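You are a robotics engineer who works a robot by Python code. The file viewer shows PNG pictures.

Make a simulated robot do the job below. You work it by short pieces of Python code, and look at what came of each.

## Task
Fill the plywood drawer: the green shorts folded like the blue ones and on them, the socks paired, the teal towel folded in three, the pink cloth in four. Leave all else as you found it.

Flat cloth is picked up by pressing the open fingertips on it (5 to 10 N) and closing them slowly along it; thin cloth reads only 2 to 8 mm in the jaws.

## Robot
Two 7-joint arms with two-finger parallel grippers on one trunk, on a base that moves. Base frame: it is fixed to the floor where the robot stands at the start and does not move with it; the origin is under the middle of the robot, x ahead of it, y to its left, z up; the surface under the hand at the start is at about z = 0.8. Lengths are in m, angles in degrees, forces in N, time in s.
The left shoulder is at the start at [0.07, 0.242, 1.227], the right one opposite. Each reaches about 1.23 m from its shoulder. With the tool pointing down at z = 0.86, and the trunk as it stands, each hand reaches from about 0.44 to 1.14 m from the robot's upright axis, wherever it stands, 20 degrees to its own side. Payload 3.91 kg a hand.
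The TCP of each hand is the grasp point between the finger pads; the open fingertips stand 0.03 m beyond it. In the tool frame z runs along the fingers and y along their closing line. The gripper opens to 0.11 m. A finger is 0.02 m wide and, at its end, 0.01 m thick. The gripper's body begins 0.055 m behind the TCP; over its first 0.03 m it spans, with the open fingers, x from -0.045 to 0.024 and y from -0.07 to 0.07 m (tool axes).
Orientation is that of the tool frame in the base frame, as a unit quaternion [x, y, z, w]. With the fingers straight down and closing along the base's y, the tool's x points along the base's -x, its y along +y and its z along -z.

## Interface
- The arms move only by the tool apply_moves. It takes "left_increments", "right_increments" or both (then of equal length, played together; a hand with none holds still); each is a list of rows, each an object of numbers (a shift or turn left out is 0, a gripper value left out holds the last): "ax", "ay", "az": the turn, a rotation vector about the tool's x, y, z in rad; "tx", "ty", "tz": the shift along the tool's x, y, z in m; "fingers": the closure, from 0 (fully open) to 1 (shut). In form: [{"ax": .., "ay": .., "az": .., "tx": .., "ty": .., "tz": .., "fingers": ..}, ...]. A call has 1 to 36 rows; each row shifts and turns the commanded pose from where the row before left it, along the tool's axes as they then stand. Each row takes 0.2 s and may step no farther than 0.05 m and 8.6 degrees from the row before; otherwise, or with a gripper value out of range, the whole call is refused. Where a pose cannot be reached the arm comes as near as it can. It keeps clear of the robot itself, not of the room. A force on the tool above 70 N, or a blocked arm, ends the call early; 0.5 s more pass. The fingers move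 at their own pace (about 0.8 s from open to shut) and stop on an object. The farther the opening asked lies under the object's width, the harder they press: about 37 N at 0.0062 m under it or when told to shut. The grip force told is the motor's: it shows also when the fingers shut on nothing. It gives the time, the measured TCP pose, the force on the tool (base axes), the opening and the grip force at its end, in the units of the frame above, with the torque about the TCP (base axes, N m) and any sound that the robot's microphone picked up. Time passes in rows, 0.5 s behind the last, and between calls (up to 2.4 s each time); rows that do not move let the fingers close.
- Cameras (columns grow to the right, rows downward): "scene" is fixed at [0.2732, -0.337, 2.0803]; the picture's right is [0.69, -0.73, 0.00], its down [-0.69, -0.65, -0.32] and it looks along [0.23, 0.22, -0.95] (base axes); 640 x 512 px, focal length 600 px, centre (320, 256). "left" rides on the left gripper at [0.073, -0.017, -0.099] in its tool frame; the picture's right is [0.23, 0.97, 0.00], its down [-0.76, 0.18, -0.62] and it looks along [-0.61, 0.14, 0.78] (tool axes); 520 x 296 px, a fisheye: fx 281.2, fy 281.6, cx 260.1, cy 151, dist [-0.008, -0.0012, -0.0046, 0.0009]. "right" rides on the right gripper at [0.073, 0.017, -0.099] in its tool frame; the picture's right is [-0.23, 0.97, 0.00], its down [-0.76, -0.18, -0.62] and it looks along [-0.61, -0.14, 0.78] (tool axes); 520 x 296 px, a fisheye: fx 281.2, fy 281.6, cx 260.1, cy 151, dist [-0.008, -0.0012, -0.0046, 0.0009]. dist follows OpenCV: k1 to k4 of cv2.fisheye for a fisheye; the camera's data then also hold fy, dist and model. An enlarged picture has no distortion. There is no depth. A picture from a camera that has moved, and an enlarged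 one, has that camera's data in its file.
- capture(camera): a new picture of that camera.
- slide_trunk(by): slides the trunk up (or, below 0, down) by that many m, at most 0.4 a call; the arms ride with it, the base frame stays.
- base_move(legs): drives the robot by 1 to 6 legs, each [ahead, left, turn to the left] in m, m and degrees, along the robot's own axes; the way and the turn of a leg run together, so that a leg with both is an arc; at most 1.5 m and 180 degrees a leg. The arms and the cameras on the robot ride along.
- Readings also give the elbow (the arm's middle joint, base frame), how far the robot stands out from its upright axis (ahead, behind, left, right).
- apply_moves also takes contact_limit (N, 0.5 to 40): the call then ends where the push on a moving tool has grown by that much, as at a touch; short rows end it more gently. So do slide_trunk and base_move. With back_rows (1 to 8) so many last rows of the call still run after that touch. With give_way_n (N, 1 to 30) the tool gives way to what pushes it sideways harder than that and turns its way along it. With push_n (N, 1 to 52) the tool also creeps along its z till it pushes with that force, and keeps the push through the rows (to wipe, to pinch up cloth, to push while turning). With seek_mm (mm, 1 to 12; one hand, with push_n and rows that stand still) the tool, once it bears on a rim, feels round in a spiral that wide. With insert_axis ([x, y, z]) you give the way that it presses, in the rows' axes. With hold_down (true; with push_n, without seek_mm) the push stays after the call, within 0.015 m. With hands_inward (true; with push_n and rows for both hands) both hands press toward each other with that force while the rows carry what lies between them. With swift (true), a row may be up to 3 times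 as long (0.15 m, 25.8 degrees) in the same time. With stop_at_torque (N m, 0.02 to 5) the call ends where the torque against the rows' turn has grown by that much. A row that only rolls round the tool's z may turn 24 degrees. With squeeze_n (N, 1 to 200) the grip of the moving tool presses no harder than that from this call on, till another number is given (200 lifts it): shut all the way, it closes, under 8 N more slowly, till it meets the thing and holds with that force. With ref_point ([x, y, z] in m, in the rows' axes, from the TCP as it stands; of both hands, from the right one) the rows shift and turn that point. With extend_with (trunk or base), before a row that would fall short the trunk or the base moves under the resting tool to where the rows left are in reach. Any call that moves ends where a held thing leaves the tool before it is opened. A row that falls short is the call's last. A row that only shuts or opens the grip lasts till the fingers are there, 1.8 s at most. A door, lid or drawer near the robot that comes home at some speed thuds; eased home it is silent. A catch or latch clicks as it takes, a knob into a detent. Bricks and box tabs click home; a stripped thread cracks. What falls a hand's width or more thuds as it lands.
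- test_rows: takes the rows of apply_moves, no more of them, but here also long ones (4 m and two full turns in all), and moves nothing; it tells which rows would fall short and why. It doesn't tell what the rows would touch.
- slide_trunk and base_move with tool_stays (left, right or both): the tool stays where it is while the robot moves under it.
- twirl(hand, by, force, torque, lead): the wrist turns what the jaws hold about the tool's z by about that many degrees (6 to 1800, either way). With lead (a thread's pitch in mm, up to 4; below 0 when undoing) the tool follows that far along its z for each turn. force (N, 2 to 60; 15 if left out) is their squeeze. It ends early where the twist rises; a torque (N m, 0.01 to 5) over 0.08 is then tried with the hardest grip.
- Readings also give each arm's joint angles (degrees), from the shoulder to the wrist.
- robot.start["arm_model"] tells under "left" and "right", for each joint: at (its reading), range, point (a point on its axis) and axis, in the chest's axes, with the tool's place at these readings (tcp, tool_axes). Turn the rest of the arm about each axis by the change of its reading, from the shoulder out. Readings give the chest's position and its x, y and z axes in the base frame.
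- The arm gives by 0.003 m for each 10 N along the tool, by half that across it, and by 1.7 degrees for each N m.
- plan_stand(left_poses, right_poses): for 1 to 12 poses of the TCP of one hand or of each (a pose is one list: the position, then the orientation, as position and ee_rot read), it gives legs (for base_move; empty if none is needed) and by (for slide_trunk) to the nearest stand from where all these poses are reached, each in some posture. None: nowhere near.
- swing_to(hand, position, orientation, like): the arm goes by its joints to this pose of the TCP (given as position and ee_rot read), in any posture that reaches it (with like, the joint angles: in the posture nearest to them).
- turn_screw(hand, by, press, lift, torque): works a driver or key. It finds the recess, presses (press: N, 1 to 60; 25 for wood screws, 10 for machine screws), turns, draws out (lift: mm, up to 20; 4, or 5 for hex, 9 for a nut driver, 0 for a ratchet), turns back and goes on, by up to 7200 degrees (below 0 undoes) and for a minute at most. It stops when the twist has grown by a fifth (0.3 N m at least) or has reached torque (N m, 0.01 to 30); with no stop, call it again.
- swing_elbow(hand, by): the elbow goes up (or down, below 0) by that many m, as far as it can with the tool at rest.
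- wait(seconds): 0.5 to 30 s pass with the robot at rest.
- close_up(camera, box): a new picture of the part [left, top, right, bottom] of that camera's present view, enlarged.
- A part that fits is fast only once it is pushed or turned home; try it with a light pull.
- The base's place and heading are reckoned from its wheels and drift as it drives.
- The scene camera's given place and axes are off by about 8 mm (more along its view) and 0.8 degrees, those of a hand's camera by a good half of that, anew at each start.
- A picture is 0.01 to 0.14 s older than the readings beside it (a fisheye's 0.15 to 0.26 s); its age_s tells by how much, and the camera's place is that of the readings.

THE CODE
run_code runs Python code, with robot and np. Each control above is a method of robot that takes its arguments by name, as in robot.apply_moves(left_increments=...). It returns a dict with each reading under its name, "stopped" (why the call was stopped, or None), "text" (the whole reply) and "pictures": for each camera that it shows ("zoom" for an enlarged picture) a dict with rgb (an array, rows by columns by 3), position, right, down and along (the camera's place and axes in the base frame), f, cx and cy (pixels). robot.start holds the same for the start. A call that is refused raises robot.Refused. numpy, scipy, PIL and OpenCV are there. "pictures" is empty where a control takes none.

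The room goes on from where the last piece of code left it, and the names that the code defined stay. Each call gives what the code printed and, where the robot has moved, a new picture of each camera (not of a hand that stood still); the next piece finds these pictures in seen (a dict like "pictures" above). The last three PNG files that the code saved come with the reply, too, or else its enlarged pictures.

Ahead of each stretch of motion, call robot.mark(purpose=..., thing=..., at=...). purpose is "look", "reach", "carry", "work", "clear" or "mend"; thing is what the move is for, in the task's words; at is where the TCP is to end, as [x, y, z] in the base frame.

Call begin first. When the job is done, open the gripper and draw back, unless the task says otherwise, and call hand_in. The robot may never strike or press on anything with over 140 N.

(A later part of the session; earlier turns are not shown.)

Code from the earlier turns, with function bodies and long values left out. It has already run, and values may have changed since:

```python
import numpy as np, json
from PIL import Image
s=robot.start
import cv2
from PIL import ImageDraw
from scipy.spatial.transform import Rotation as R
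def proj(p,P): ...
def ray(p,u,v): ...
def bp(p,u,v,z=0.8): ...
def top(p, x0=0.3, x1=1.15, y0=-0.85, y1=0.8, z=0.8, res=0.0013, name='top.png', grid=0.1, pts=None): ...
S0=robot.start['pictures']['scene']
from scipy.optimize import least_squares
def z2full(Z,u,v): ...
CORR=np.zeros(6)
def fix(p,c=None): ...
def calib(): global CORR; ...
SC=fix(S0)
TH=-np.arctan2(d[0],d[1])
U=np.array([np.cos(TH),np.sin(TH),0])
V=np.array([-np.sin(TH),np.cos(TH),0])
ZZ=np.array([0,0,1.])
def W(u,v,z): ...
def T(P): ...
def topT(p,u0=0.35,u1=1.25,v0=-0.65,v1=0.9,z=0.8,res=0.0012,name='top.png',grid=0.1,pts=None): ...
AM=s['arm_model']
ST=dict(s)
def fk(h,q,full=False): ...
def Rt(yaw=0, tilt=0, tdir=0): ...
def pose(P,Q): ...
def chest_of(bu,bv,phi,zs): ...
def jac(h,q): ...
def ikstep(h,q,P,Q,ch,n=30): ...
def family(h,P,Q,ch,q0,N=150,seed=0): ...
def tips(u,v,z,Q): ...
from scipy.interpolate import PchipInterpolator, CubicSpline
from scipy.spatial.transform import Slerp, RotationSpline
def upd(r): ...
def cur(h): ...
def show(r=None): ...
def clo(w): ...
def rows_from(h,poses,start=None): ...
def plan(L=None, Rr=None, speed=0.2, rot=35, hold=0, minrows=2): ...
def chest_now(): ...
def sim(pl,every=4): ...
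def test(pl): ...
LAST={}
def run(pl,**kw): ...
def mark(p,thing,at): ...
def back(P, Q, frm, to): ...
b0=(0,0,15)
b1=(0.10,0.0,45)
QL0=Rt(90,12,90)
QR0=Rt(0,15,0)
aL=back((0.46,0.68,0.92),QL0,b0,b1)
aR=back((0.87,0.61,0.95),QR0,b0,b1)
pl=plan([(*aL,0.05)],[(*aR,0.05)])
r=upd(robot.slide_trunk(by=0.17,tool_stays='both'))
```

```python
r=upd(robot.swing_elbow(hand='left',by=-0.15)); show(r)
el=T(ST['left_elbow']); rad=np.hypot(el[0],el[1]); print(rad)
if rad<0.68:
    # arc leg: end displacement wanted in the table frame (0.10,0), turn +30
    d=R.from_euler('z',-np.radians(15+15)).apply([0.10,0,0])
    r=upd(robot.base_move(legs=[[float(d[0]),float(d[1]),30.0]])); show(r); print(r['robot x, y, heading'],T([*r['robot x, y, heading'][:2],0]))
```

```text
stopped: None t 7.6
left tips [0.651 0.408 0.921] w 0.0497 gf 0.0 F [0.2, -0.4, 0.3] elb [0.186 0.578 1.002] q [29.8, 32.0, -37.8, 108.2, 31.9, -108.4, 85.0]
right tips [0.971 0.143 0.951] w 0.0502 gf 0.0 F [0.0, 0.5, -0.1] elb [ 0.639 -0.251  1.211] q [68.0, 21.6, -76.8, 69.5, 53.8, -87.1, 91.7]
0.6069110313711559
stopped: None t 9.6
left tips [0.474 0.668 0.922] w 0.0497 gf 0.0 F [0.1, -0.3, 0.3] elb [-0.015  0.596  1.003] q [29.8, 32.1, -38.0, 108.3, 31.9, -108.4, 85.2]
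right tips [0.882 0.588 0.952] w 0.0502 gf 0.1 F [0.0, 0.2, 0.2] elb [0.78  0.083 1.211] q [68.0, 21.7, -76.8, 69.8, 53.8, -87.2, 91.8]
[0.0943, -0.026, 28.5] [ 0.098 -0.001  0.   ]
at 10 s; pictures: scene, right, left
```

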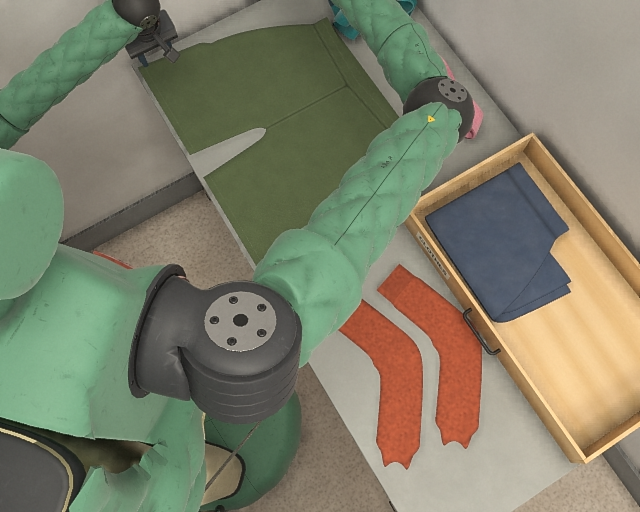

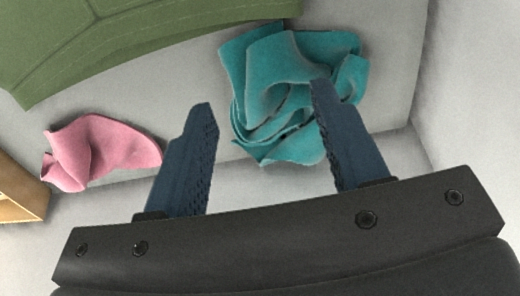

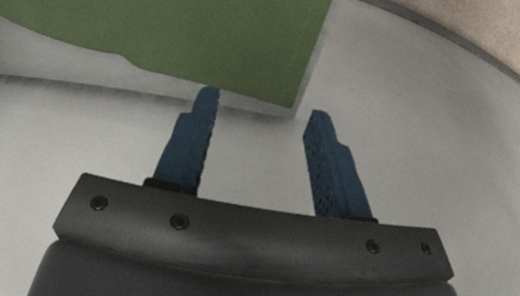

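```python
def zoomT(u0,u1,v0,v1,z=0.8,name='top.png',res=None,grid=0.05,pts=None,raw=None):
    c=proj(SC,np.array([W(a,b,z) for a in(u0,u1) for b in(v0,v1)]))
    box=[max(0,c[:,0].min()),max(0,c[:,1].min()),min(640,c[:,0].max()),min(512,c[:,1].max())]
    Z=fix(robot.close_up(camera='scene',box=[int(round(b)) for b in box])['pictures']['zoom'])
    if raw: Image.fromarray(Z['rgb']).save(raw)
    topT(Z,u0,u1,v0,v1,z,res or max(u1-u0,v1-v0)/900,name,grid,pts); return Z
Zb=zoomT(0.72,1.16,-0.3,0.14,z=0.82,name='a.png')
topT(seen['left'],0.35,0.8,0.55,0.9,res=0.0006,name='b.png',grid=0.05)
topT(seen['right'],0.75,1.2,0.1,0.85,res=0.0008,name='c.png',grid=0.05)
PR1=seen['right'];PL1=seen['left']
```

```text
at 10 s; pictures: a.png, b.png, c.png
```

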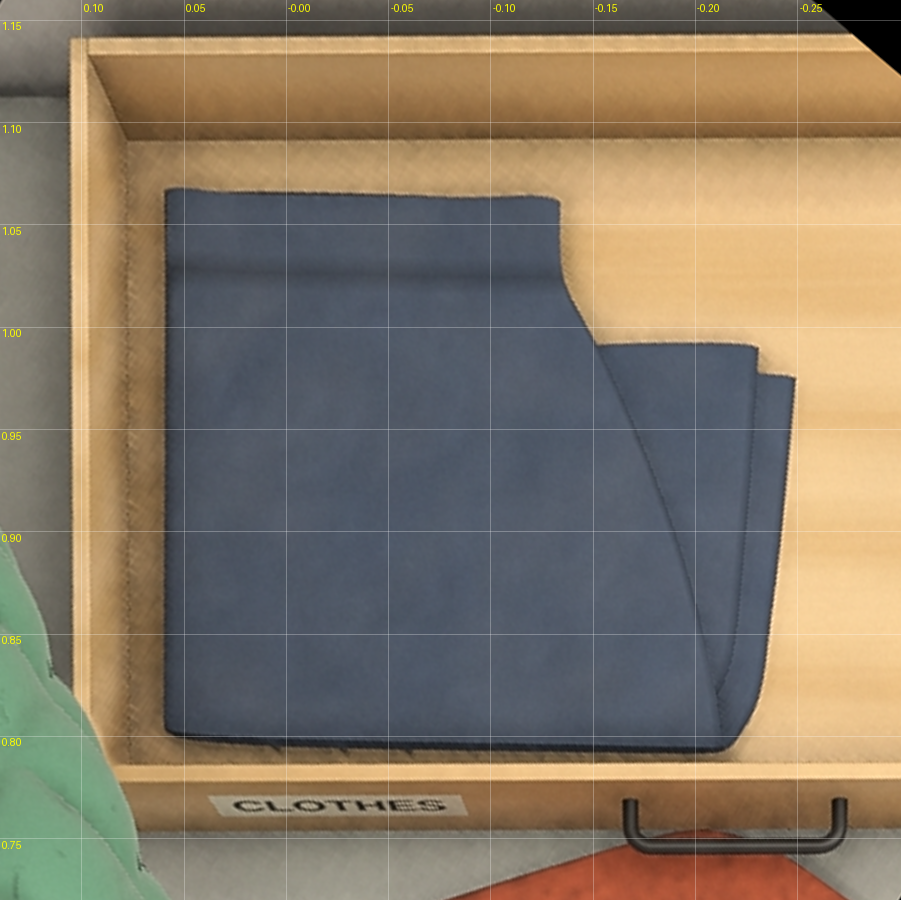

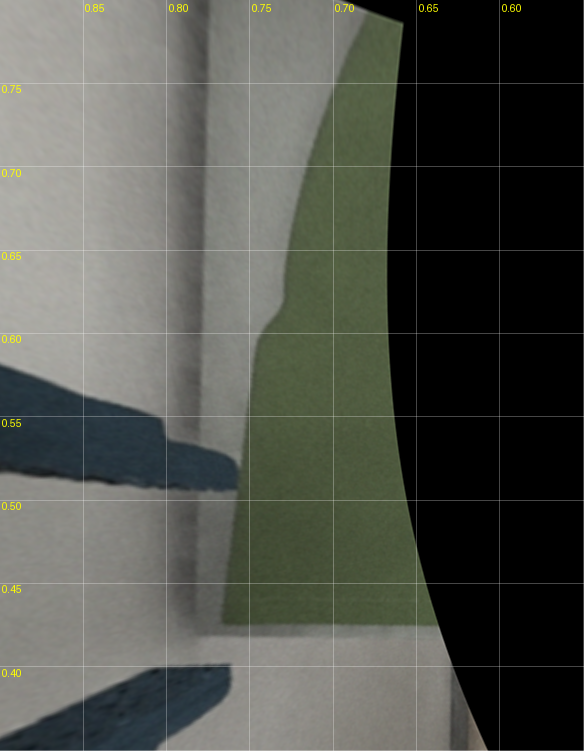

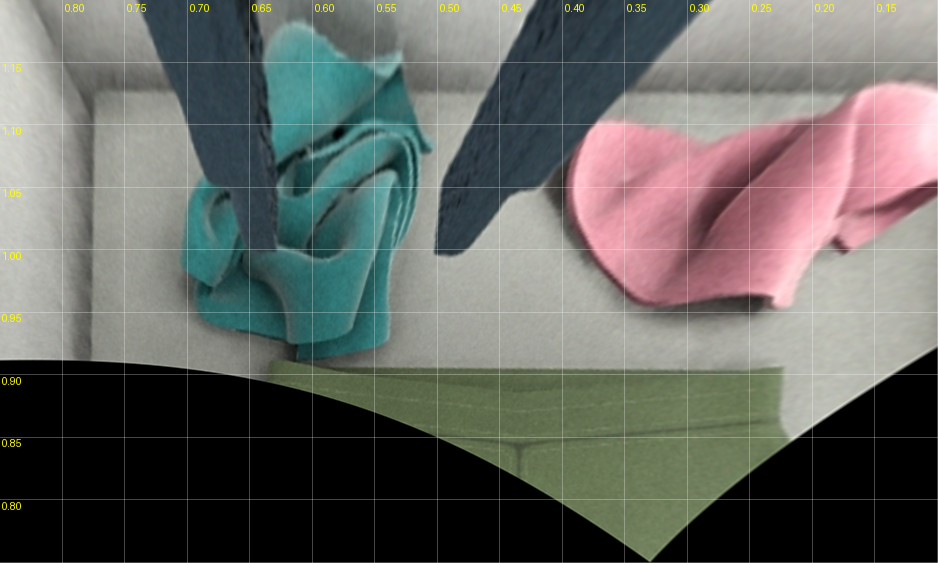

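```python
def tipc(h,st=None):
    st=st or ST; P=np.array(st[h+'_position']);Q=R.from_quat(st[h+'_ee_rot']);w=st[h+'_gripper_width']/2
    return np.array([P+Q.apply([x,sy*(w+t),0.03]) for sy in(1,-1) for t in(0,0.01) for x in(0.01,-0.01)])
def over(p,pts,name,sc=2,crop=None):
    im=Image.fromarray(p['rgb']); im=im.resize((im.width*sc,im.height*sc),Image.BICUBIC); d=ImageDraw.Draw(im)
    for u,v in proj(p,np.array(pts))*sc: d.ellipse([u-2,v-2,u+2,v+2],fill=(255,0,0))
    if crop: im=im.crop([c*sc for c in crop])
    if name: im.save(name)
    return im
a=over(PL1,tipc('left'),None,4,(150,50,400,170)); b=over(PR1,tipc('right'),None,4,(150,50,400,170))
im=Image.new('RGB',(1000,960)); im.paste(a,(0,0)); im.paste(b,(0,480)); im.save('a.png')
Z=fix(robot.close_up(camera='scene',box=[100,0,210,88])['pictures']['zoom']); ZL=Z
P,Q=cur('left'); over(Z,list(tipc('left'))+[P+Q.apply([0,0,-0.19]),P+Q.apply([0.073,-0.017,-0.099])],'b.png',1)
Z=fix(robot.close_up(camera='scene',box=[385,65,495,153])['pictures']['zoom']); over(Z,[ST['right_elbow']],'c.png',1)
```

```text
at 10 s; pictures: a.png, b.png, c.png
```

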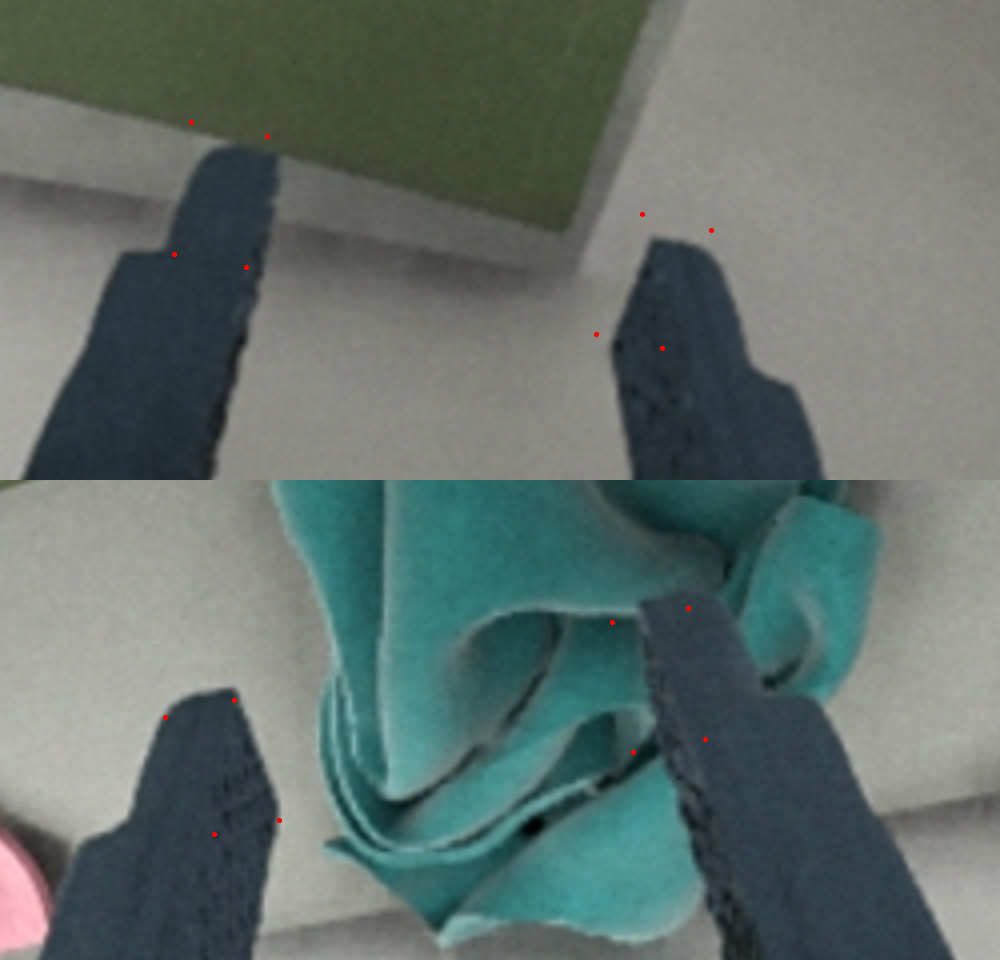

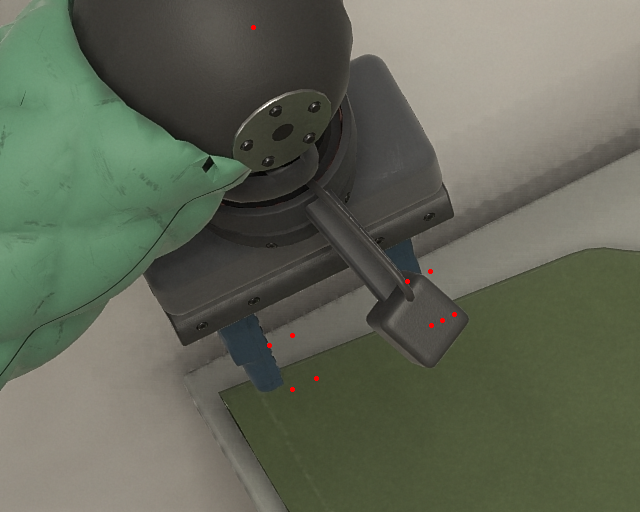

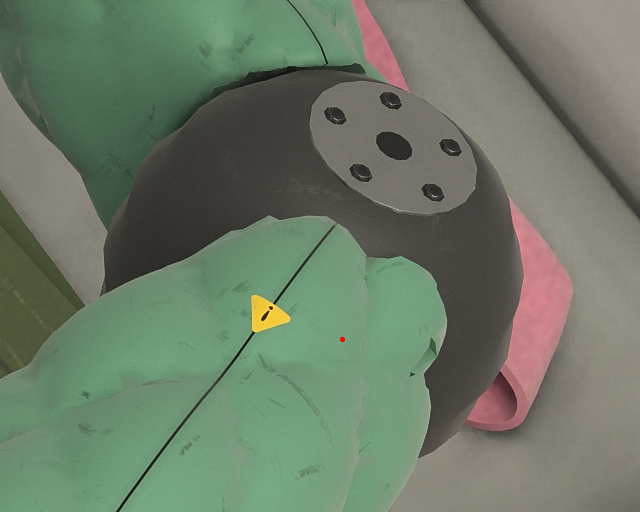

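```python
TH0=TH; U0=U.copy();V0=V.copy(); ODO=dict(d=0.0,t=np.zeros(3))   # P_odom = Rz(d) P_true + t
def set_odo(d,t):
    global TH,U,V,SC
    ODO['d']=d;ODO['t']=np.array([t[0],t[1],0.]); TH=TH0+d; Rz=R.from_euler('z',d); U=Rz.apply(U0);V=Rz.apply(V0); SC=fix(S0)
def W(u,v,z): return u*U+v*V+z*ZZ+ODO['t']
def T(P): P=np.asarray(P,float)-ODO['t']; return np.array([P@U,P@V,P[2]])
def fix(p,c=None,odo=None):
    c=CORR if c is None else c; d,t=(ODO['d'],ODO['t']) if odo is None else odo
    q=dict(p); Rz=R.from_euler('z',d); Rm=Rz*R.from_rotvec(c[:3])
    for k in('right','down','along'): q[k]=Rm.apply(p[k])
    q['position']=Rz.apply(S0['position']+c[3:])+t
    return q
def topT(p,u0=0.35,u1=1.25,v0=-0.65,v1=0.9,z=0.8,res=0.0012,name='top.png',grid=0.1,pts=None):
    us=np.arange(u1,u0,-res); vs=np.arange(v1,v0,-res)
    A,B=np.meshgrid(us,vs,indexing='ij'); P=A[...,None]*U+B[...,None]*V+z*ZZ+ODO['t']
    uv=proj(p,P).astype(np.float32)
    img=cv2.remap(np.ascontiguousarray(p['rgb']),uv[...,0]-0.5,uv[...,1]-0.5,cv2.INTER_CUBIC)
    im=Image.fromarray(img); d=ImageDraw.Draw(im,'RGBA')
    if grid:
        for x in np.arange(np.ceil(u0/grid)*grid,u1,grid):
            r=(u1-x)/res; d.line([(0,r),(im.width,r)],fill=(255,255,255,70)); d.text((2,r),f'{x:.2f}',fill=(255,255,0,255))
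        for y in np.arange(np.ceil(v0/grid)*grid,v1,grid):
            c=(v1-y)/res; d.line([(c,0),(c,im.height)],fill=(255,255,255,70)); d.text((c+2,2),f'{y:.2f}',fill=(255,255,0,255))
    if pts is not None:
        for q in pts:
            c=(v1-q[1])/res; r=(u1-q[0])/res; d.ellipse([c-3,r-3,c+3,r+3],outline=(255,0,0,255))
    if name: im.save(name)
    return img
def fit_odo(obs):
    # obs: (P in odometry frame, pixel in the full scene picture, sigma)
    def f(x): 
        q=fix(S0,odo=(x[0],np.array([x[1],x[2],0])))
        return np.concatenate([(proj(q,P)-uv)/sg for P,uv,sg in obs]+[[(x[0]-ODO['d'])/0.02,(x[1]-ODO['t'][0])/0.012,(x[2]-ODO['t'][1])/0.012]])
    o=least_squares(f,[ODO['d'],*ODO['t'][:2]]); print('odo',np.degrees(o.x[0]),o.x[1:],o.fun); set_odo(o.x[0],o.x[1:])
tl=tipc('left')
fit_odo([(tl[0],z2full(ZL,284,385),0.7),(np.array(ST['right_elbow']),z2full(Z,313,277),1.5)])
HC={}
def hfix(h,p,c=None):
    c=HC[h] if c is None else c; B=np.array([p['right'],p['down'],p['along']]).T
    if p.get('model')!='fisheye' and 'B' in p: B=p['B']
    q=dict(p); Rm=R.from_rotvec(B@c[:3])
    for k in('right','down','along'): q[k]=Rm.apply(p[k])
    q['position']=p['position']+B@c[3:]; return q
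def px(u,v,off=0): return np.array([150+u/4,50+(v-off)/4])
for h,p,ob in(('left',PL1,[(4,px(279,150)),(0,px(653,238)),(1,px(611,345))]),('right',PR1,[(4,px(236,688,480)),(0,px(638,603,480)),(5,px(279,815,480))])):
    tc=tipc(h)
    o=least_squares(lambda c:np.concatenate([(proj(hfix(h,p,c),tc[i])-uv)/1.5 for i,uv in ob]+[c[:3]/np.radians(0.35),c[3:]/0.003]),np.zeros(6)); HC[h]=o.x; print(h,np.degrees(o.x[:3]),o.x[3:],o.fun[:6])
topT(hfix('left',PL1),0.35,0.8,0.55,0.9,res=0.0006,name='b.png',grid=0.05)
topT(hfix('right',PR1),0.75,1.2,0.1,0.85,z=0.805,res=0.0008,name='c.png',grid=0.05); show()
```

```text
odo -1.7325276249150738 [-0.005  0.009] [-0.857 -0.984  1.152  1.23  -1.512 -0.45   0.741]
left [ 0.052 -0.051 -0.054] [-0.001 -0.002 -0.   ] [ 0.199  0.368  0.168 -1.3   -0.505  0.793]
right [-0.039 -0.006 -0.023] [-0.001  0.001  0.006] [ 0.28  -0.058 -1.248  0.488  0.94  -0.353]
left tips [0.462 0.675 0.922] w 0.0497 gf 0.0 F [0.1, -0.3, 0.3] elb [-0.025  0.589  1.003] q [29.8, 32.1, -38.0, 108.3, 31.9, -108.4, 85.2]
right tips [0.872 0.607 0.952] w 0.0502 gf 0.1 F [0.0, 0.2, 0.2] elb [0.785 0.099 1.211] q [68.0, 21.7, -76.8, 69.8, 53.8, -87.2, 91.8]
at 10 s; pictures: b.png, c.png
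```

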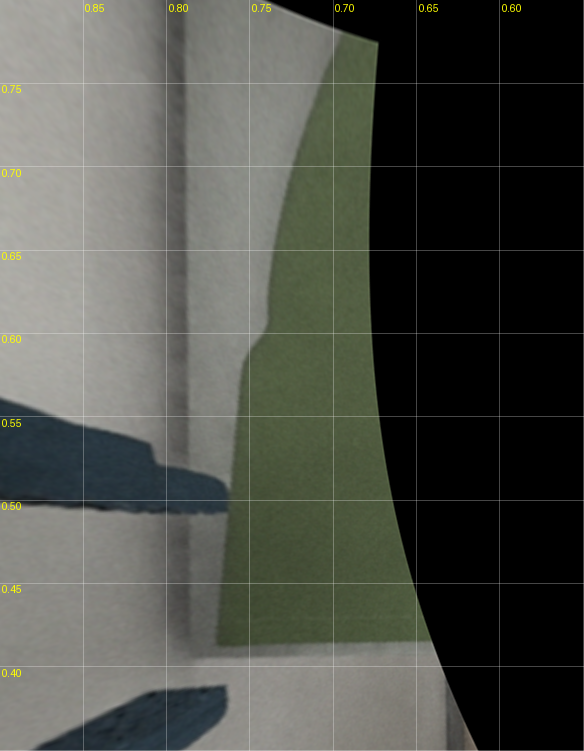

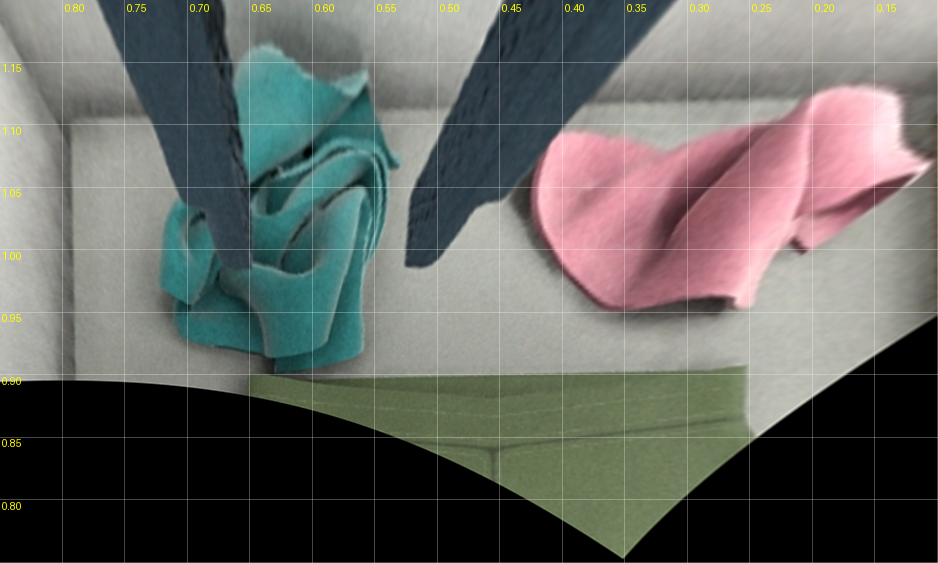

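```python
QL0=Rt(90,12,90); QR0=Rt(0,8,0)
mark('reach','green shorts',(0.445,0.745,0.83))
pl=plan([((0.446,0.742,0.835),QL0,0.05)],[((0.882,0.632,0.835),QR0,0.05)],speed=0.12)
if test(pl): r=run(pl)
def hv(h,name,rad=0.12,z=0.803,p=None):
    p=p or LAST[h]; P,Q=cur(h); t=T(P+Q.apply([0,0,.03]))
    pts=[T(x) for x in tipc(h)]
    topT(hfix(h,p),t[0]-rad,t[0]+rad,t[1]-rad,t[1]+rad,z=z,res=rad/300,name=name,grid=0.05,pts=pts)
hv('left','a.png');hv('right','b.png')
```

```text
7 rows: every row is in reach
stopped: None t 12.1
left tips [0.447 0.743 0.834] w 0.0497 gf 0.2 F [0.4, -0.3, 0.3] elb [-0.046  0.583  0.999] q [27.6, 33.5, -37.6, 98.0, 30.5, -97.3, 79.1]
right tips [0.882 0.633 0.834] w 0.0502 gf 0.1 F [-0.5, 0.2, 0.4] elb [0.735 0.148 1.166] q [63.5, 14.1, -75.2, 51.0, 56.6, -78.3, 82.8]
Traceback (most recent call last):
  File "code13", line 9, in <module>
    hv('left','a.png');hv('right','b.png')
    ~~^^^^^^^^^^^^^^^^
  File "code13", line 6, in hv
    p=p or LAST[h]; P,Q=cur(h); t=T(P+Q.apply([0,0,.03]))
           ~~~~^^^
KeyError: 'left'
at 12 s; pictures: scene, right, left
```

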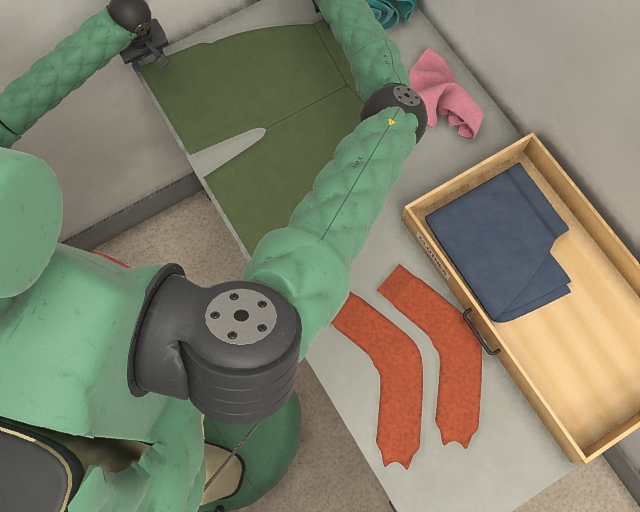

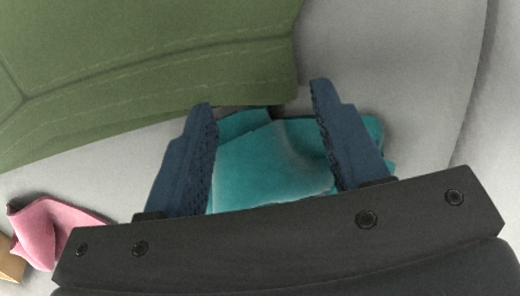

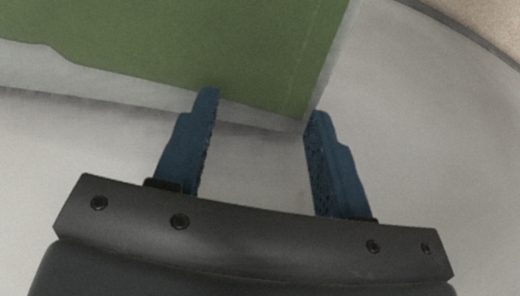

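```python
def hv(h,name,rad=0.12,z=0.803,p=None):
    p=p or robot.capture(camera=h)['pictures'][h]; LAST[h]=p; P,Q=cur(h); t=T(P+Q.apply([0,0,.03]))
    pts=[T(x) for x in tipc(h)]
    topT(hfix(h,p),t[0]-rad,t[0]+rad,t[1]-rad,t[1]+rad,z=z,res=rad/300,name=name,grid=0.05,pts=pts)
hv('left','a.png');hv('right','b.png')
```

```text
at 12 s; pictures: a.png, b.png
```

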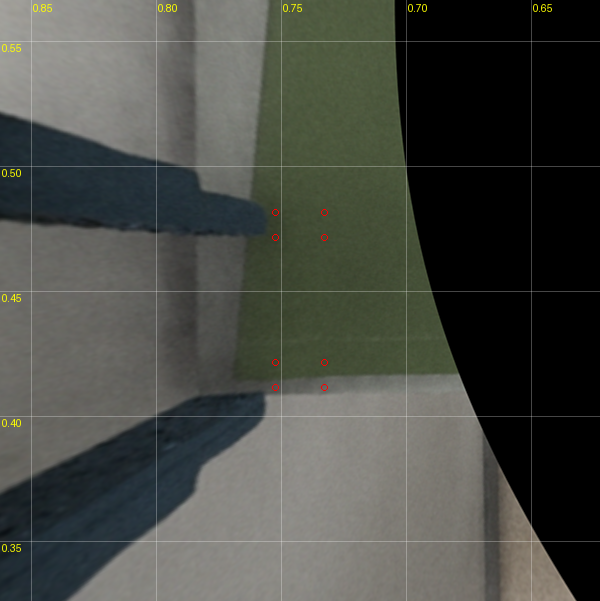

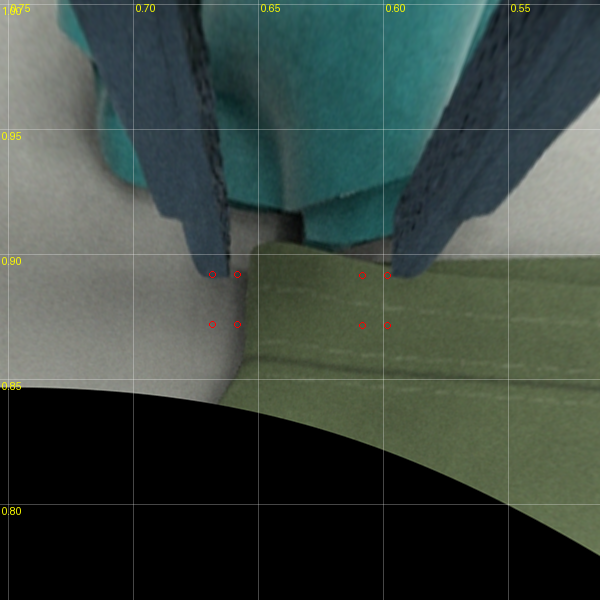

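```python
pl=plan([((0.451,0.744,0.815),QL0),((0.451,0.744,0.795),QL0)],[((0.881,0.623,0.815),QR0),((0.881,0.623,0.795),QR0)],speed=0.03)
r=run(pl,contact_limit=3); print(r['text'][:300])
r=upd(robot.apply_moves(left_increments=[{}]*3,right_increments=[{}]*3,push_n=7)); show(r); print(r['text'])
```

```text
stopped: stopped in row 8 (right hand): the force on the tool changed by as much as was asked; the commanded pose now lies on the row's line, as far along as the tool got t 14.4
left tips [0.451 0.744 0.805] w 0.0497 gf 0.2 F [0.0, -0.9, 2.0] elb [-0.042  0.58   0.994] q [27.4, 32.9, -38.7, 95.1, 29.9, -94.5, 78.5]
right tips [0.881 0.623 0.805] w 0.0502 gf 0.0 F [-0.7, 0.2, 2.6] elb [0.73  0.142 1.151] q [61.7, 14.1, -75.0, 50.3, 55.6, -76.7, 82.4]
clock: 14.4
left_position: [0.6387, 0.5861, 0.8341]
left_ee_rot: [-0.592, 0.8, 0.062, 0.082]
left_ft_force: [0.0, -0.9, 2.0]
left_ft_torque: [0.02, 0.05, 0.02]
left_gripper_width: 0.0497
left_grip_force: 0.2
left_joint angles: [27.4, 32.9, -38.7, 95.1, 29.9, -94.5, 78.5]
left_elbow: [0.121, 0.576, 0
stopped: None t 15.2
left tips [0.45  0.744 0.804] w 0.0495 gf 0.1 F [1.5, -0.9, 5.7] elb [-0.042  0.579  0.994] q [27.3, 32.8, -38.7, 95.0, 29.8, -94.3, 78.4]
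right tips [0.881 0.623 0.805] w 0.0502 gf 0.1 F [0.4, -1.2, 5.7] elb [0.729 0.145 1.151] q [61.7, 13.8, -75.0, 49.7, 55.5, -76.5, 82.2]
clock: 15.2
left_position: [0.6382, 0.5861, 0.8337]
left_ee_rot: [-0.592, 0.8, 0.062, 0.083]
left_ft_force: [1.5, -0.9, 5.7]
left_mean force: [1.17, -1.07, 3.85]
left_ft_torque: [0.01, 0.05, 0.01]
left_gripper_width: 0.0495
left_grip_force: 0.1
left_joint angles: [27.3, 32.8, -38.7, 95.0, 29.8, -94.3, 78.4]
left_elbow: [0.121, 0.575, 0.994]
right_position: [1.0133, 0.3539, 0.8342]
right_ee_rot: [0.146, 0.987, -0.012, 0.07]
right_ft_force: [0.4, -1.2, 5.7]
right_mean force: [0.03, -0.84, 4.38]
right_ft_torque: [-0.06, 0.02, 0.0]
right_gripper_width: 0.0502
right_grip_force: 0.1
right_joint angles: [61.7, 13.8, -75.0, 49.7, 55.5, -76.5, 82.2]
right_elbow: [0.734, -0.062, 1.151]
left joints allow a turn about the tool's z of: [280.0, -130.0]
right joints allow a turn about the tool's z of: [100.0, -250.0]
trunk travel left (down, up): [-0.841, 0.099]
robot x, y, heading: [0.0942, -0.0262, 28.4]
stands out: [1.04, 0.27, 0.62, 0.43]
chest position: [0.1053, -0.0187, 1.3954]
chest axes: [[0.8788, 0.4771, -0.0092], [-0.4771, 0.8788, -0.0011], [0.0076, 0.0054, 1.0]]
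at 15 s; pictures: scene, right, left
```

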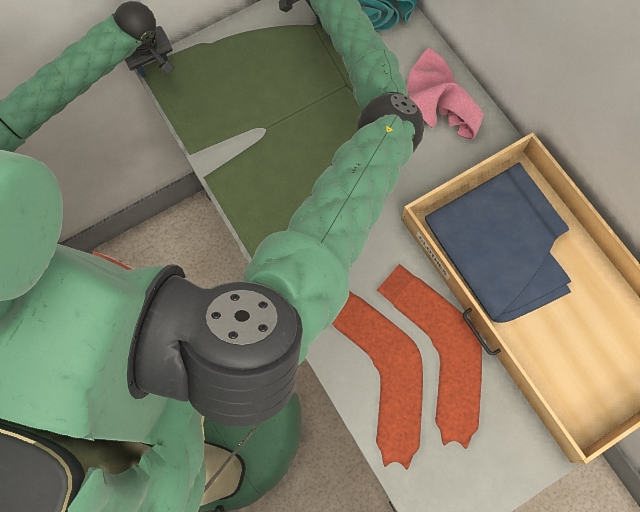

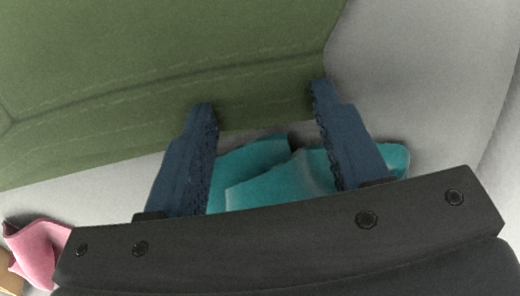

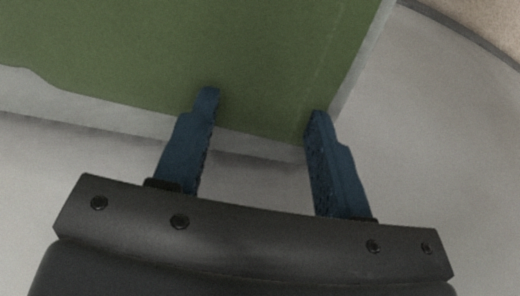

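```python
def pinch(hs,w0=0.05,push=7,n=6,**kw):
    # hs: hand -> shift (table axes) made while the fingers close
    ws=list(np.linspace(w0,0.014,n+1)[1:])+[0,0,0]; rows={}
    for h,d in hs.items():
        P,Q=cur(h); dv=d[0]*U+d[1]*V; rr=[]; pw=w0
        for w in ws:
            t=Q.inv().apply(dv*(pw-w)/w0); pw=w
            rr.append(dict(tx=float(t[0]),ty=float(t[1]),tz=float(t[2]),fingers=clo(w)))
        rows[h+'_increments']=rr
    r=upd(robot.apply_moves(**rows,push_n=push,**kw)); show(r); return r
r=pinch({'left':(0.022,0),'right':(0,-0.02)})
```

```text
stopped: None t 17.4
left tips [0.471 0.745 0.804] w 0.0038 gf 37.6 F [-0.6, -0.4, 4.7] elb [-0.021  0.578  0.993] q [28.8, 30.9, -39.2, 92.8, 29.0, -94.5, 78.3]
right tips [0.88  0.604 0.805] w 0.0065 gf 8.9 F [-0.9, 1.9, 7.4] elb [0.74  0.119 1.145] q [60.6, 16.6, -74.4, 54.2, 55.3, -77.1, 83.4]
at 17 s; pictures: scene, right, left
```

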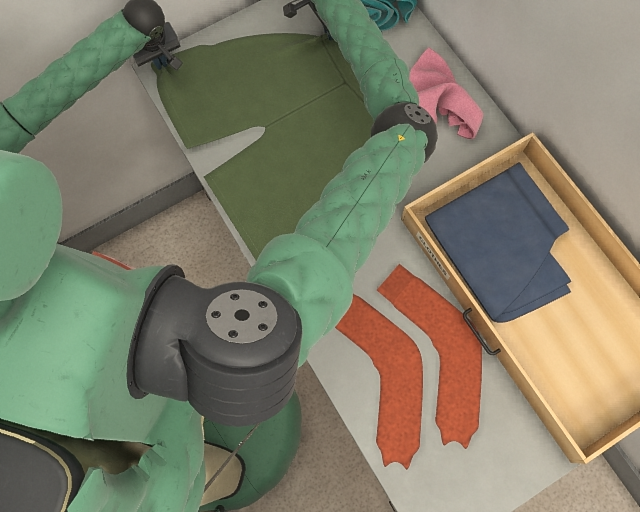

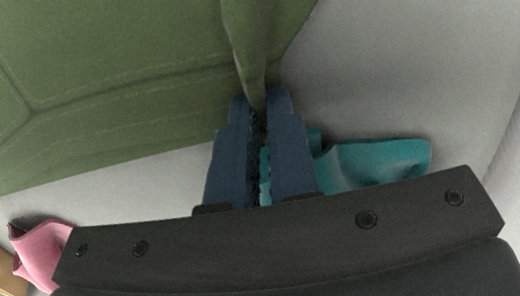

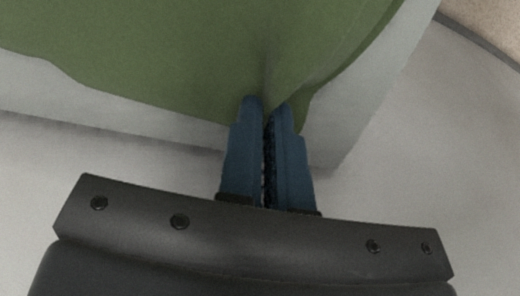

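```python
def tip(h): P,Q=cur(h); return T(P+Q.apply([0,0,.03]))
def worst_elbow(h,poses):
    c,C=chest_now(); sh=T(c+C@np.array(AM[h]['point'][1])); out=[]
    for p,Q,f in poses:
        w=T(p+Q.apply([0,0,-0.19])); d=np.linalg.norm(w-sh); a=(0.542**2-0.5005**2+d*d)/(2*d); rad=np.sqrt(max(0,0.542**2-a*a)); n=(w-sh)/d
        out.append(sh[1]+a*n[1]+rad*np.sqrt(1-n[1]**2))
    return np.array(out)
def rotu(a): return R.from_rotvec(U*np.radians(a))
def arc(p0,p1,hgt,n=8):
    p0=np.array(p0,float);p1=np.array(p1,float); out=[]
    for k in range(1,n+1):
        a=np.pi*k/n; s_=(1-np.cos(a))/2; out.append((p0+(p1-p0)*s_+[0,0,hgt*np.sin(a)],k/n))
    return out
print(rotu(30).apply([0,0,-1])@V)
Lw=[(p,rotu(28*f)*QL0) for p,f in arc(tip('left'),(0.471,0.178,0.822),0.215)]
Rw=[(p,rotu(35*f)*QR0) for p,f in arc(tip('right'),(0.88,0.303,0.818),0.115)]
pl=plan(Lw,Rw,speed=0.15); print(worst_elbow('left',pl['left'])); sim(pl,6); test(pl)
```

```text
0.49999999999999994
[0.748 0.751 0.753 0.754 0.755 0.756 0.755 0.755 0.754 0.752 0.749 0.745 0.739 0.732 0.722 0.71  0.696 0.679 0.66  0.64  0.618 0.596 0.574 0.553 0.537 0.522
 0.511 0.506]
left 28
   0 [0.471 0.737 0.847] elb [-0.015  0.582  0.995] [ 30.  31. -39.  92.  29. -95.  78.] 0.0
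   6 [0.471 0.648 0.99 ] elb [-0.002  0.594  1.006] [  32.   31.  -41.  111.   26. -112.   86.] 0.0
   12 [0.471 0.482 1.053] elb [0.071 0.695 1.154] [  58.   34.  -77.  125.   44. -115.  124.] 0.002
   18 [0.471 0.306 1.031] elb [0.256 0.659 1.238] [  74.   16. -102.  128.   55. -115.  156.] 0.0
   24 [0.471 0.175 0.913] elb [0.369 0.535 1.186] [  69.   -2. -117.  117.   53. -115.  171.] 0.0
   27 [0.471 0.159 0.845] elb [0.375 0.501 1.151] [  65.   -5. -122.  110.   50. -113.  172.] 0.0
right 28
   0 [0.876 0.603 0.842] elb [0.738 0.126 1.146] [ 61.  16. -74.  53.  56. -76.  82.] 0.0
   6 [0.876 0.553 0.919] elb [0.789 0.03  1.158] [ 60.  28. -71.  73.  56. -77.  89.] 0.0
   12 [0.876 0.463 0.953] elb [ 0.816 -0.088  1.163] [ 56.  40. -68.  89.  56. -73.  92.] 0.0
   18 [0.876 0.367 0.942] elb [ 0.813 -0.204  1.169] [ 49.  51. -65. 100.  56. -63.  94.] 0.0
   24 [0.876 0.296 0.879] elb [ 0.791 -0.284  1.165] [ 40.  58. -64. 103.  53. -46.  94.] 0.0
   27 [0.876 0.286 0.842] elb [ 0.782 -0.293  1.153] [ 36.  58. -65. 100.  51. -39.  93.] 0.0
28 rows: every row is in reach
at 17 s; pictures: scene
```

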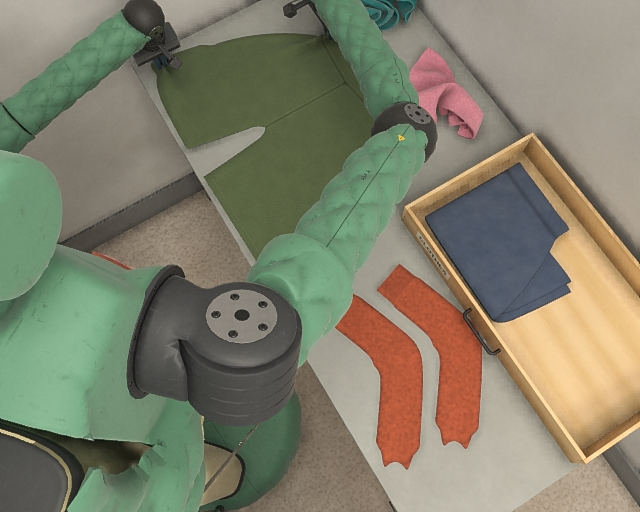

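```python
def sim2(h,poses,lim=104,ch=None):
    old=AM[h]['range'][5]; AM[h]['range'][5]=[-lim,lim]; q=ST[h+'_joint angles']; els=[];qs=[];es=[]
    for p,Q,f in poses:
        q,e,el=ikstep(h,q,p,Q,ch or chest_now(),200); els.append(el);qs.append(q);es.append(e)
    AM[h]['range'][5]=old; return np.array(els),np.array(qs),np.array(es)
def rotv(a): return R.from_rotvec(-V*np.radians(a))   # fingers lean toward +u
print(rotv(30).apply([0,0,-1])@U)
for hg,lean,fin,yaw in[(0.18,0,23,0),(0.18,20,23,0),(0.17,25,23,0),(0.2,30,23,0),(0.17,20,23,-15)]:
    Lw=[(p,rotv(lean*np.sin(np.pi*min(f,0.85)))*rotu(fin*max(0,2*f-1))*R.from_euler('z',np.radians(yaw*f))*QL0) for p,f in arc(tip('left'),(0.471,0.178,0.822),hg)]
    pl=plan(Lw,Rw,speed=0.15); els,qs,es=sim2('left',pl['left']); print(hg,lean,fin,els[:,1].max().round(3),es.max().round(3),qs[-1].round(0),els[-1])
```

```text
0.49999999999999994
0.18 0 23 0.704 0.041 [  69.   -5. -124.  111.   54. -104.  172.] [0.389 0.51  1.187]
0.18 20 23 0.672 0.114 [  65.   -2. -123.  114.   42. -104.  172.] [0.361 0.521 1.153]
0.17 25 23 0.662 0.13 [  64.   -2. -122.  115.   38. -104.  172.] [0.353 0.524 1.143]
0.2 30 23 0.668 0.143 [  63.   -1. -122.  115.   35. -104.  172.] [0.344 0.526 1.134]
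0.17 20 23 0.663 0.0 [  70.   -6. -128.  115.   44. -104.  167.] [0.392 0.512 1.196]
at 17 s; pictures: none, as the robot has not moved
```

```python
Lw=[(p,rotv(20*np.sin(np.pi*min(f,0.88)))*rotu(23*max(0,2*f-1))*R.from_euler('z',np.radians(-18*f))*QL0) for p,f in arc(tip('left'),(0.471,0.178,0.822),0.175)]
pl=plan(Lw,Rw,speed=0.15); els,qs,es=sim2('left',pl['left']); print(els[:,1].max(),es.max(),qs[-1])
if test(pl):
    mark('work','green shorts',(0.471,0.16,0.845))
    r=run(pl); print(r['text'][:200])
```

```text
0.6637123868040489 9.994819341371671e-05 [  70.271   -5.403 -127.165  115.102   44.225 -104.     162.527]
26 rows: every row is in reach
stopped: None t 23.3
left tips [0.472 0.177 0.821] w 0.0036 gf 37.3 F [2.9, -0.4, 2.5] elb [0.294 0.528 1.081] q [56.2, 3.5, -115.7, 116.1, 28.5, -115.0, 148.2]
right tips [0.882 0.301 0.817] w 0.0061 gf 8.4 F [-1.8, -0.3, 0.8] elb [ 0.781 -0.299  1.155] q [36.4, 58.5, -64.2, 101.6, 50.6, -39.6, 93.4]
clock: 23.3
left_position: [0.4879, 0.0285, 0.8452]
left_ee_rot: [-0.453, 0.836, 0.143, 0.273]
left_ft_force: [2.9, -0.4, 2.5]
left_ft_torque: [0.12, -0.1, 0.1]
left_gripper_width: 0.0036
left_grip_fo
at 23 s; pictures: scene, right, left
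```

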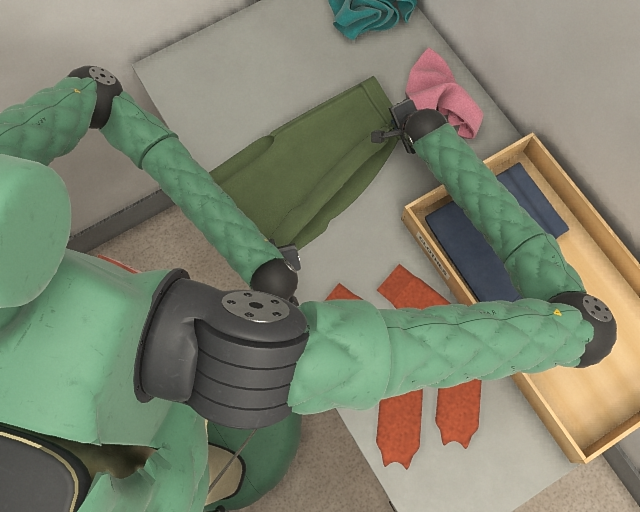

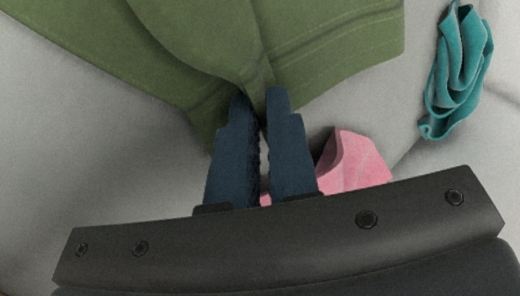

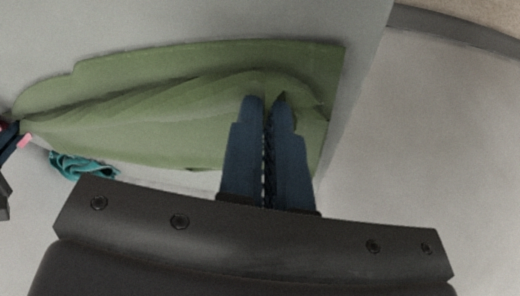

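```python
Z=zoomT(0.36,0.96,0.05,0.6,z=0.805,name='a.png',raw='b.png',pts=[tip('left'),tip('right')])
Image.fromarray(robot.close_up(camera='left',box=[130,0,400,200])['pictures']['zoom']['rgb']).save('c.png')
```

```text
at 23 s; pictures: b.png, a.png, c.png
```

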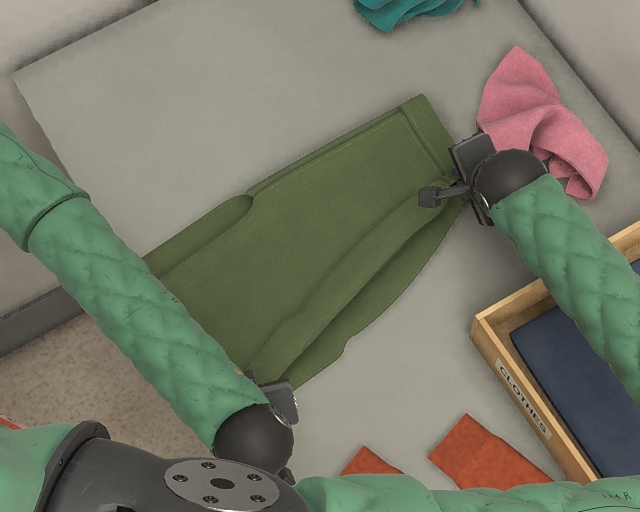

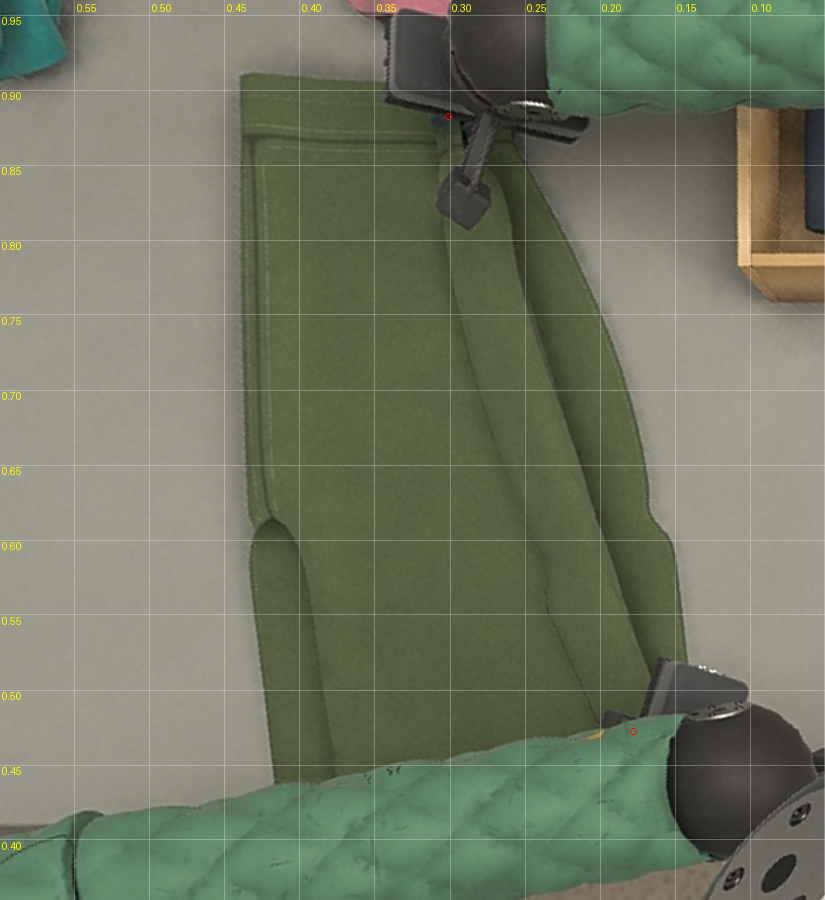

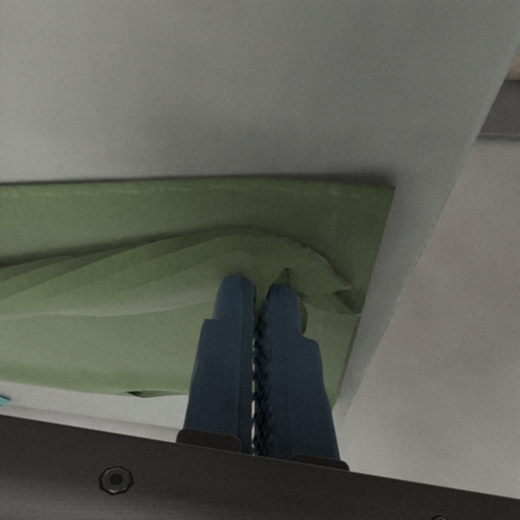

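```python
mark('clear','green shorts',(0.471,0.11,0.87))
QL=cur('left')[1];QR=cur('right')[1]; tl=tip('left');tr=tip('right')
pl=plan([(tl+[0,0,0.002],QL,0.035)],[(tr+[0,0,0.005],QR,0.03)],hold=1)
r=run(pl)
Z=zoomT(0.36,0.96,0.05,0.6,z=0.805,name='a.png',pts=[tip('left'),tip('right')])
```

```text
stopped: None t 24.1
left tips [0.472 0.176 0.823] w 0.0346 gf 0.0 F [0.2, -1.2, 0.6] elb [0.295 0.526 1.08 ] q [56.0, 3.3, -115.5, 116.1, 28.9, -115.6, 147.9]
right tips [0.883 0.301 0.821] w 0.0301 gf 0.1 F [0.2, -0.2, -0.4] elb [ 0.782 -0.3    1.156] q [36.3, 58.8, -64.0, 102.0, 50.5, -39.4, 93.6]
at 24 s; pictures: scene, right, left, a.png
```

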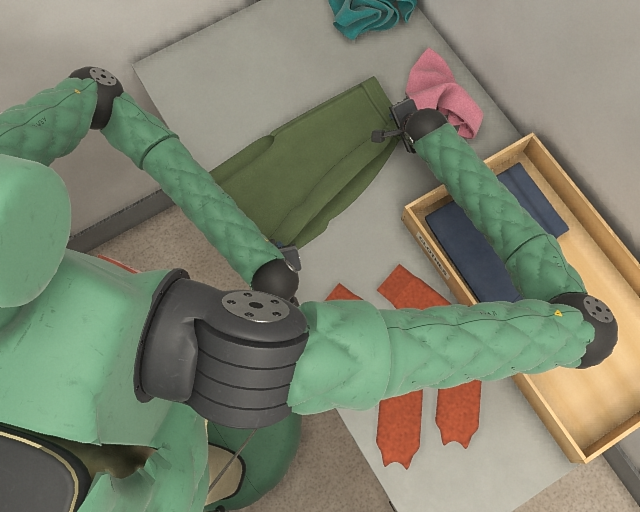

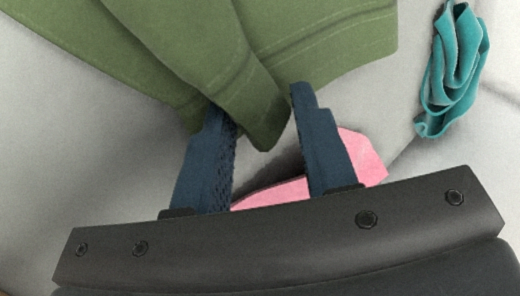

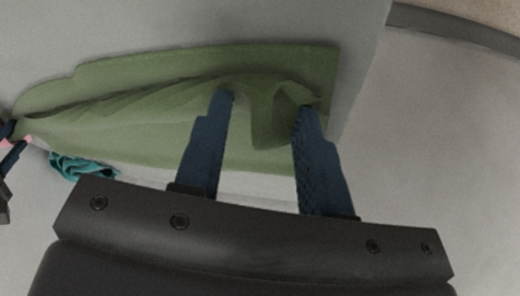

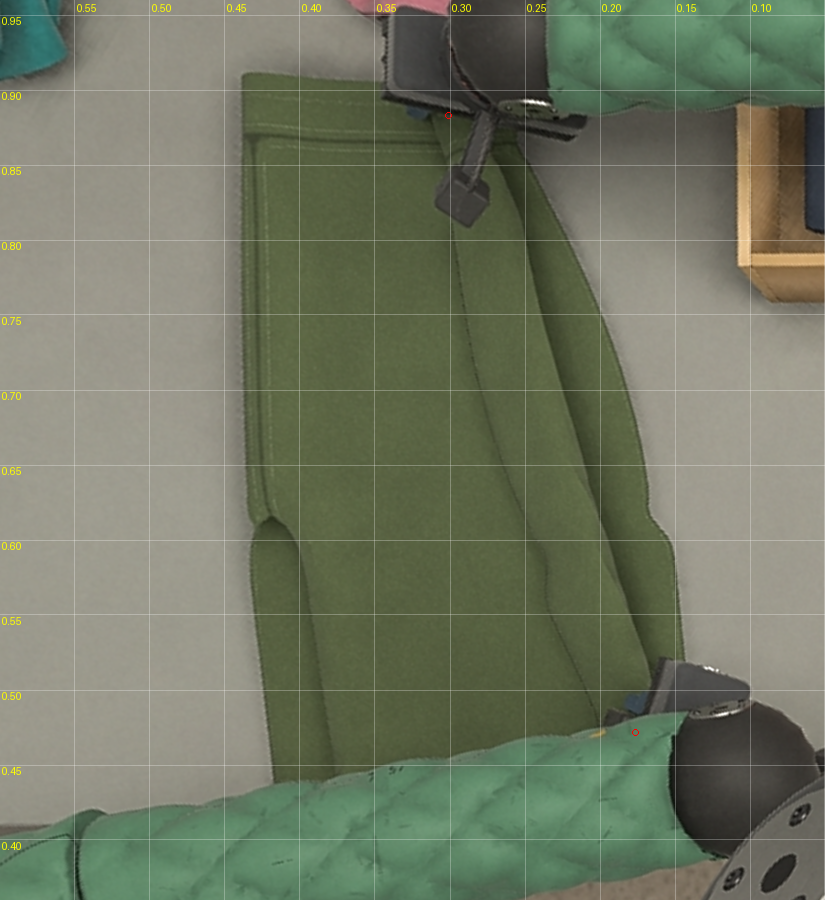

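```python
mark('work','green shorts',(0.471,0.10,0.85))
Q2=Rt(0,5,0)
pl=plan([((0.472,0.172,0.817),QL),((0.472,0.14,0.814),QL),((0.472,0.105,0.816),QL),((0.472,0.09,0.85),QL)],
        [((0.878,0.303,0.813),Q2),((0.875,0.26,0.812),Q2),((0.872,0.215,0.812),Q2),((0.865,0.205,0.85),Q2)],speed=0.07)
if test(pl): r=run(pl)
Z=zoomT(0.36,0.96,0.05,0.6,z=0.805,name='a.png',pts=[tip('left'),tip('right')])
```

```text
16 rows: every row is in reach
stopped: None t 28.3
left tips [0.471 0.091 0.849] w 0.0346 gf 0.2 F [0.5, -1.3, 0.5] elb [0.387 0.456 1.125] q [61.3, -9.2, -120.4, 114.7, 41.6, -115.9, 161.0]
right tips [0.864 0.205 0.851] w 0.0301 gf 0.0 F [0.2, -0.1, 0.3] elb [ 0.807 -0.281  1.198] q [46.8, 59.9, -70.8, 106.2, 59.0, -78.3, 92.2]
at 28 s; pictures: scene, right, left, a.png
```

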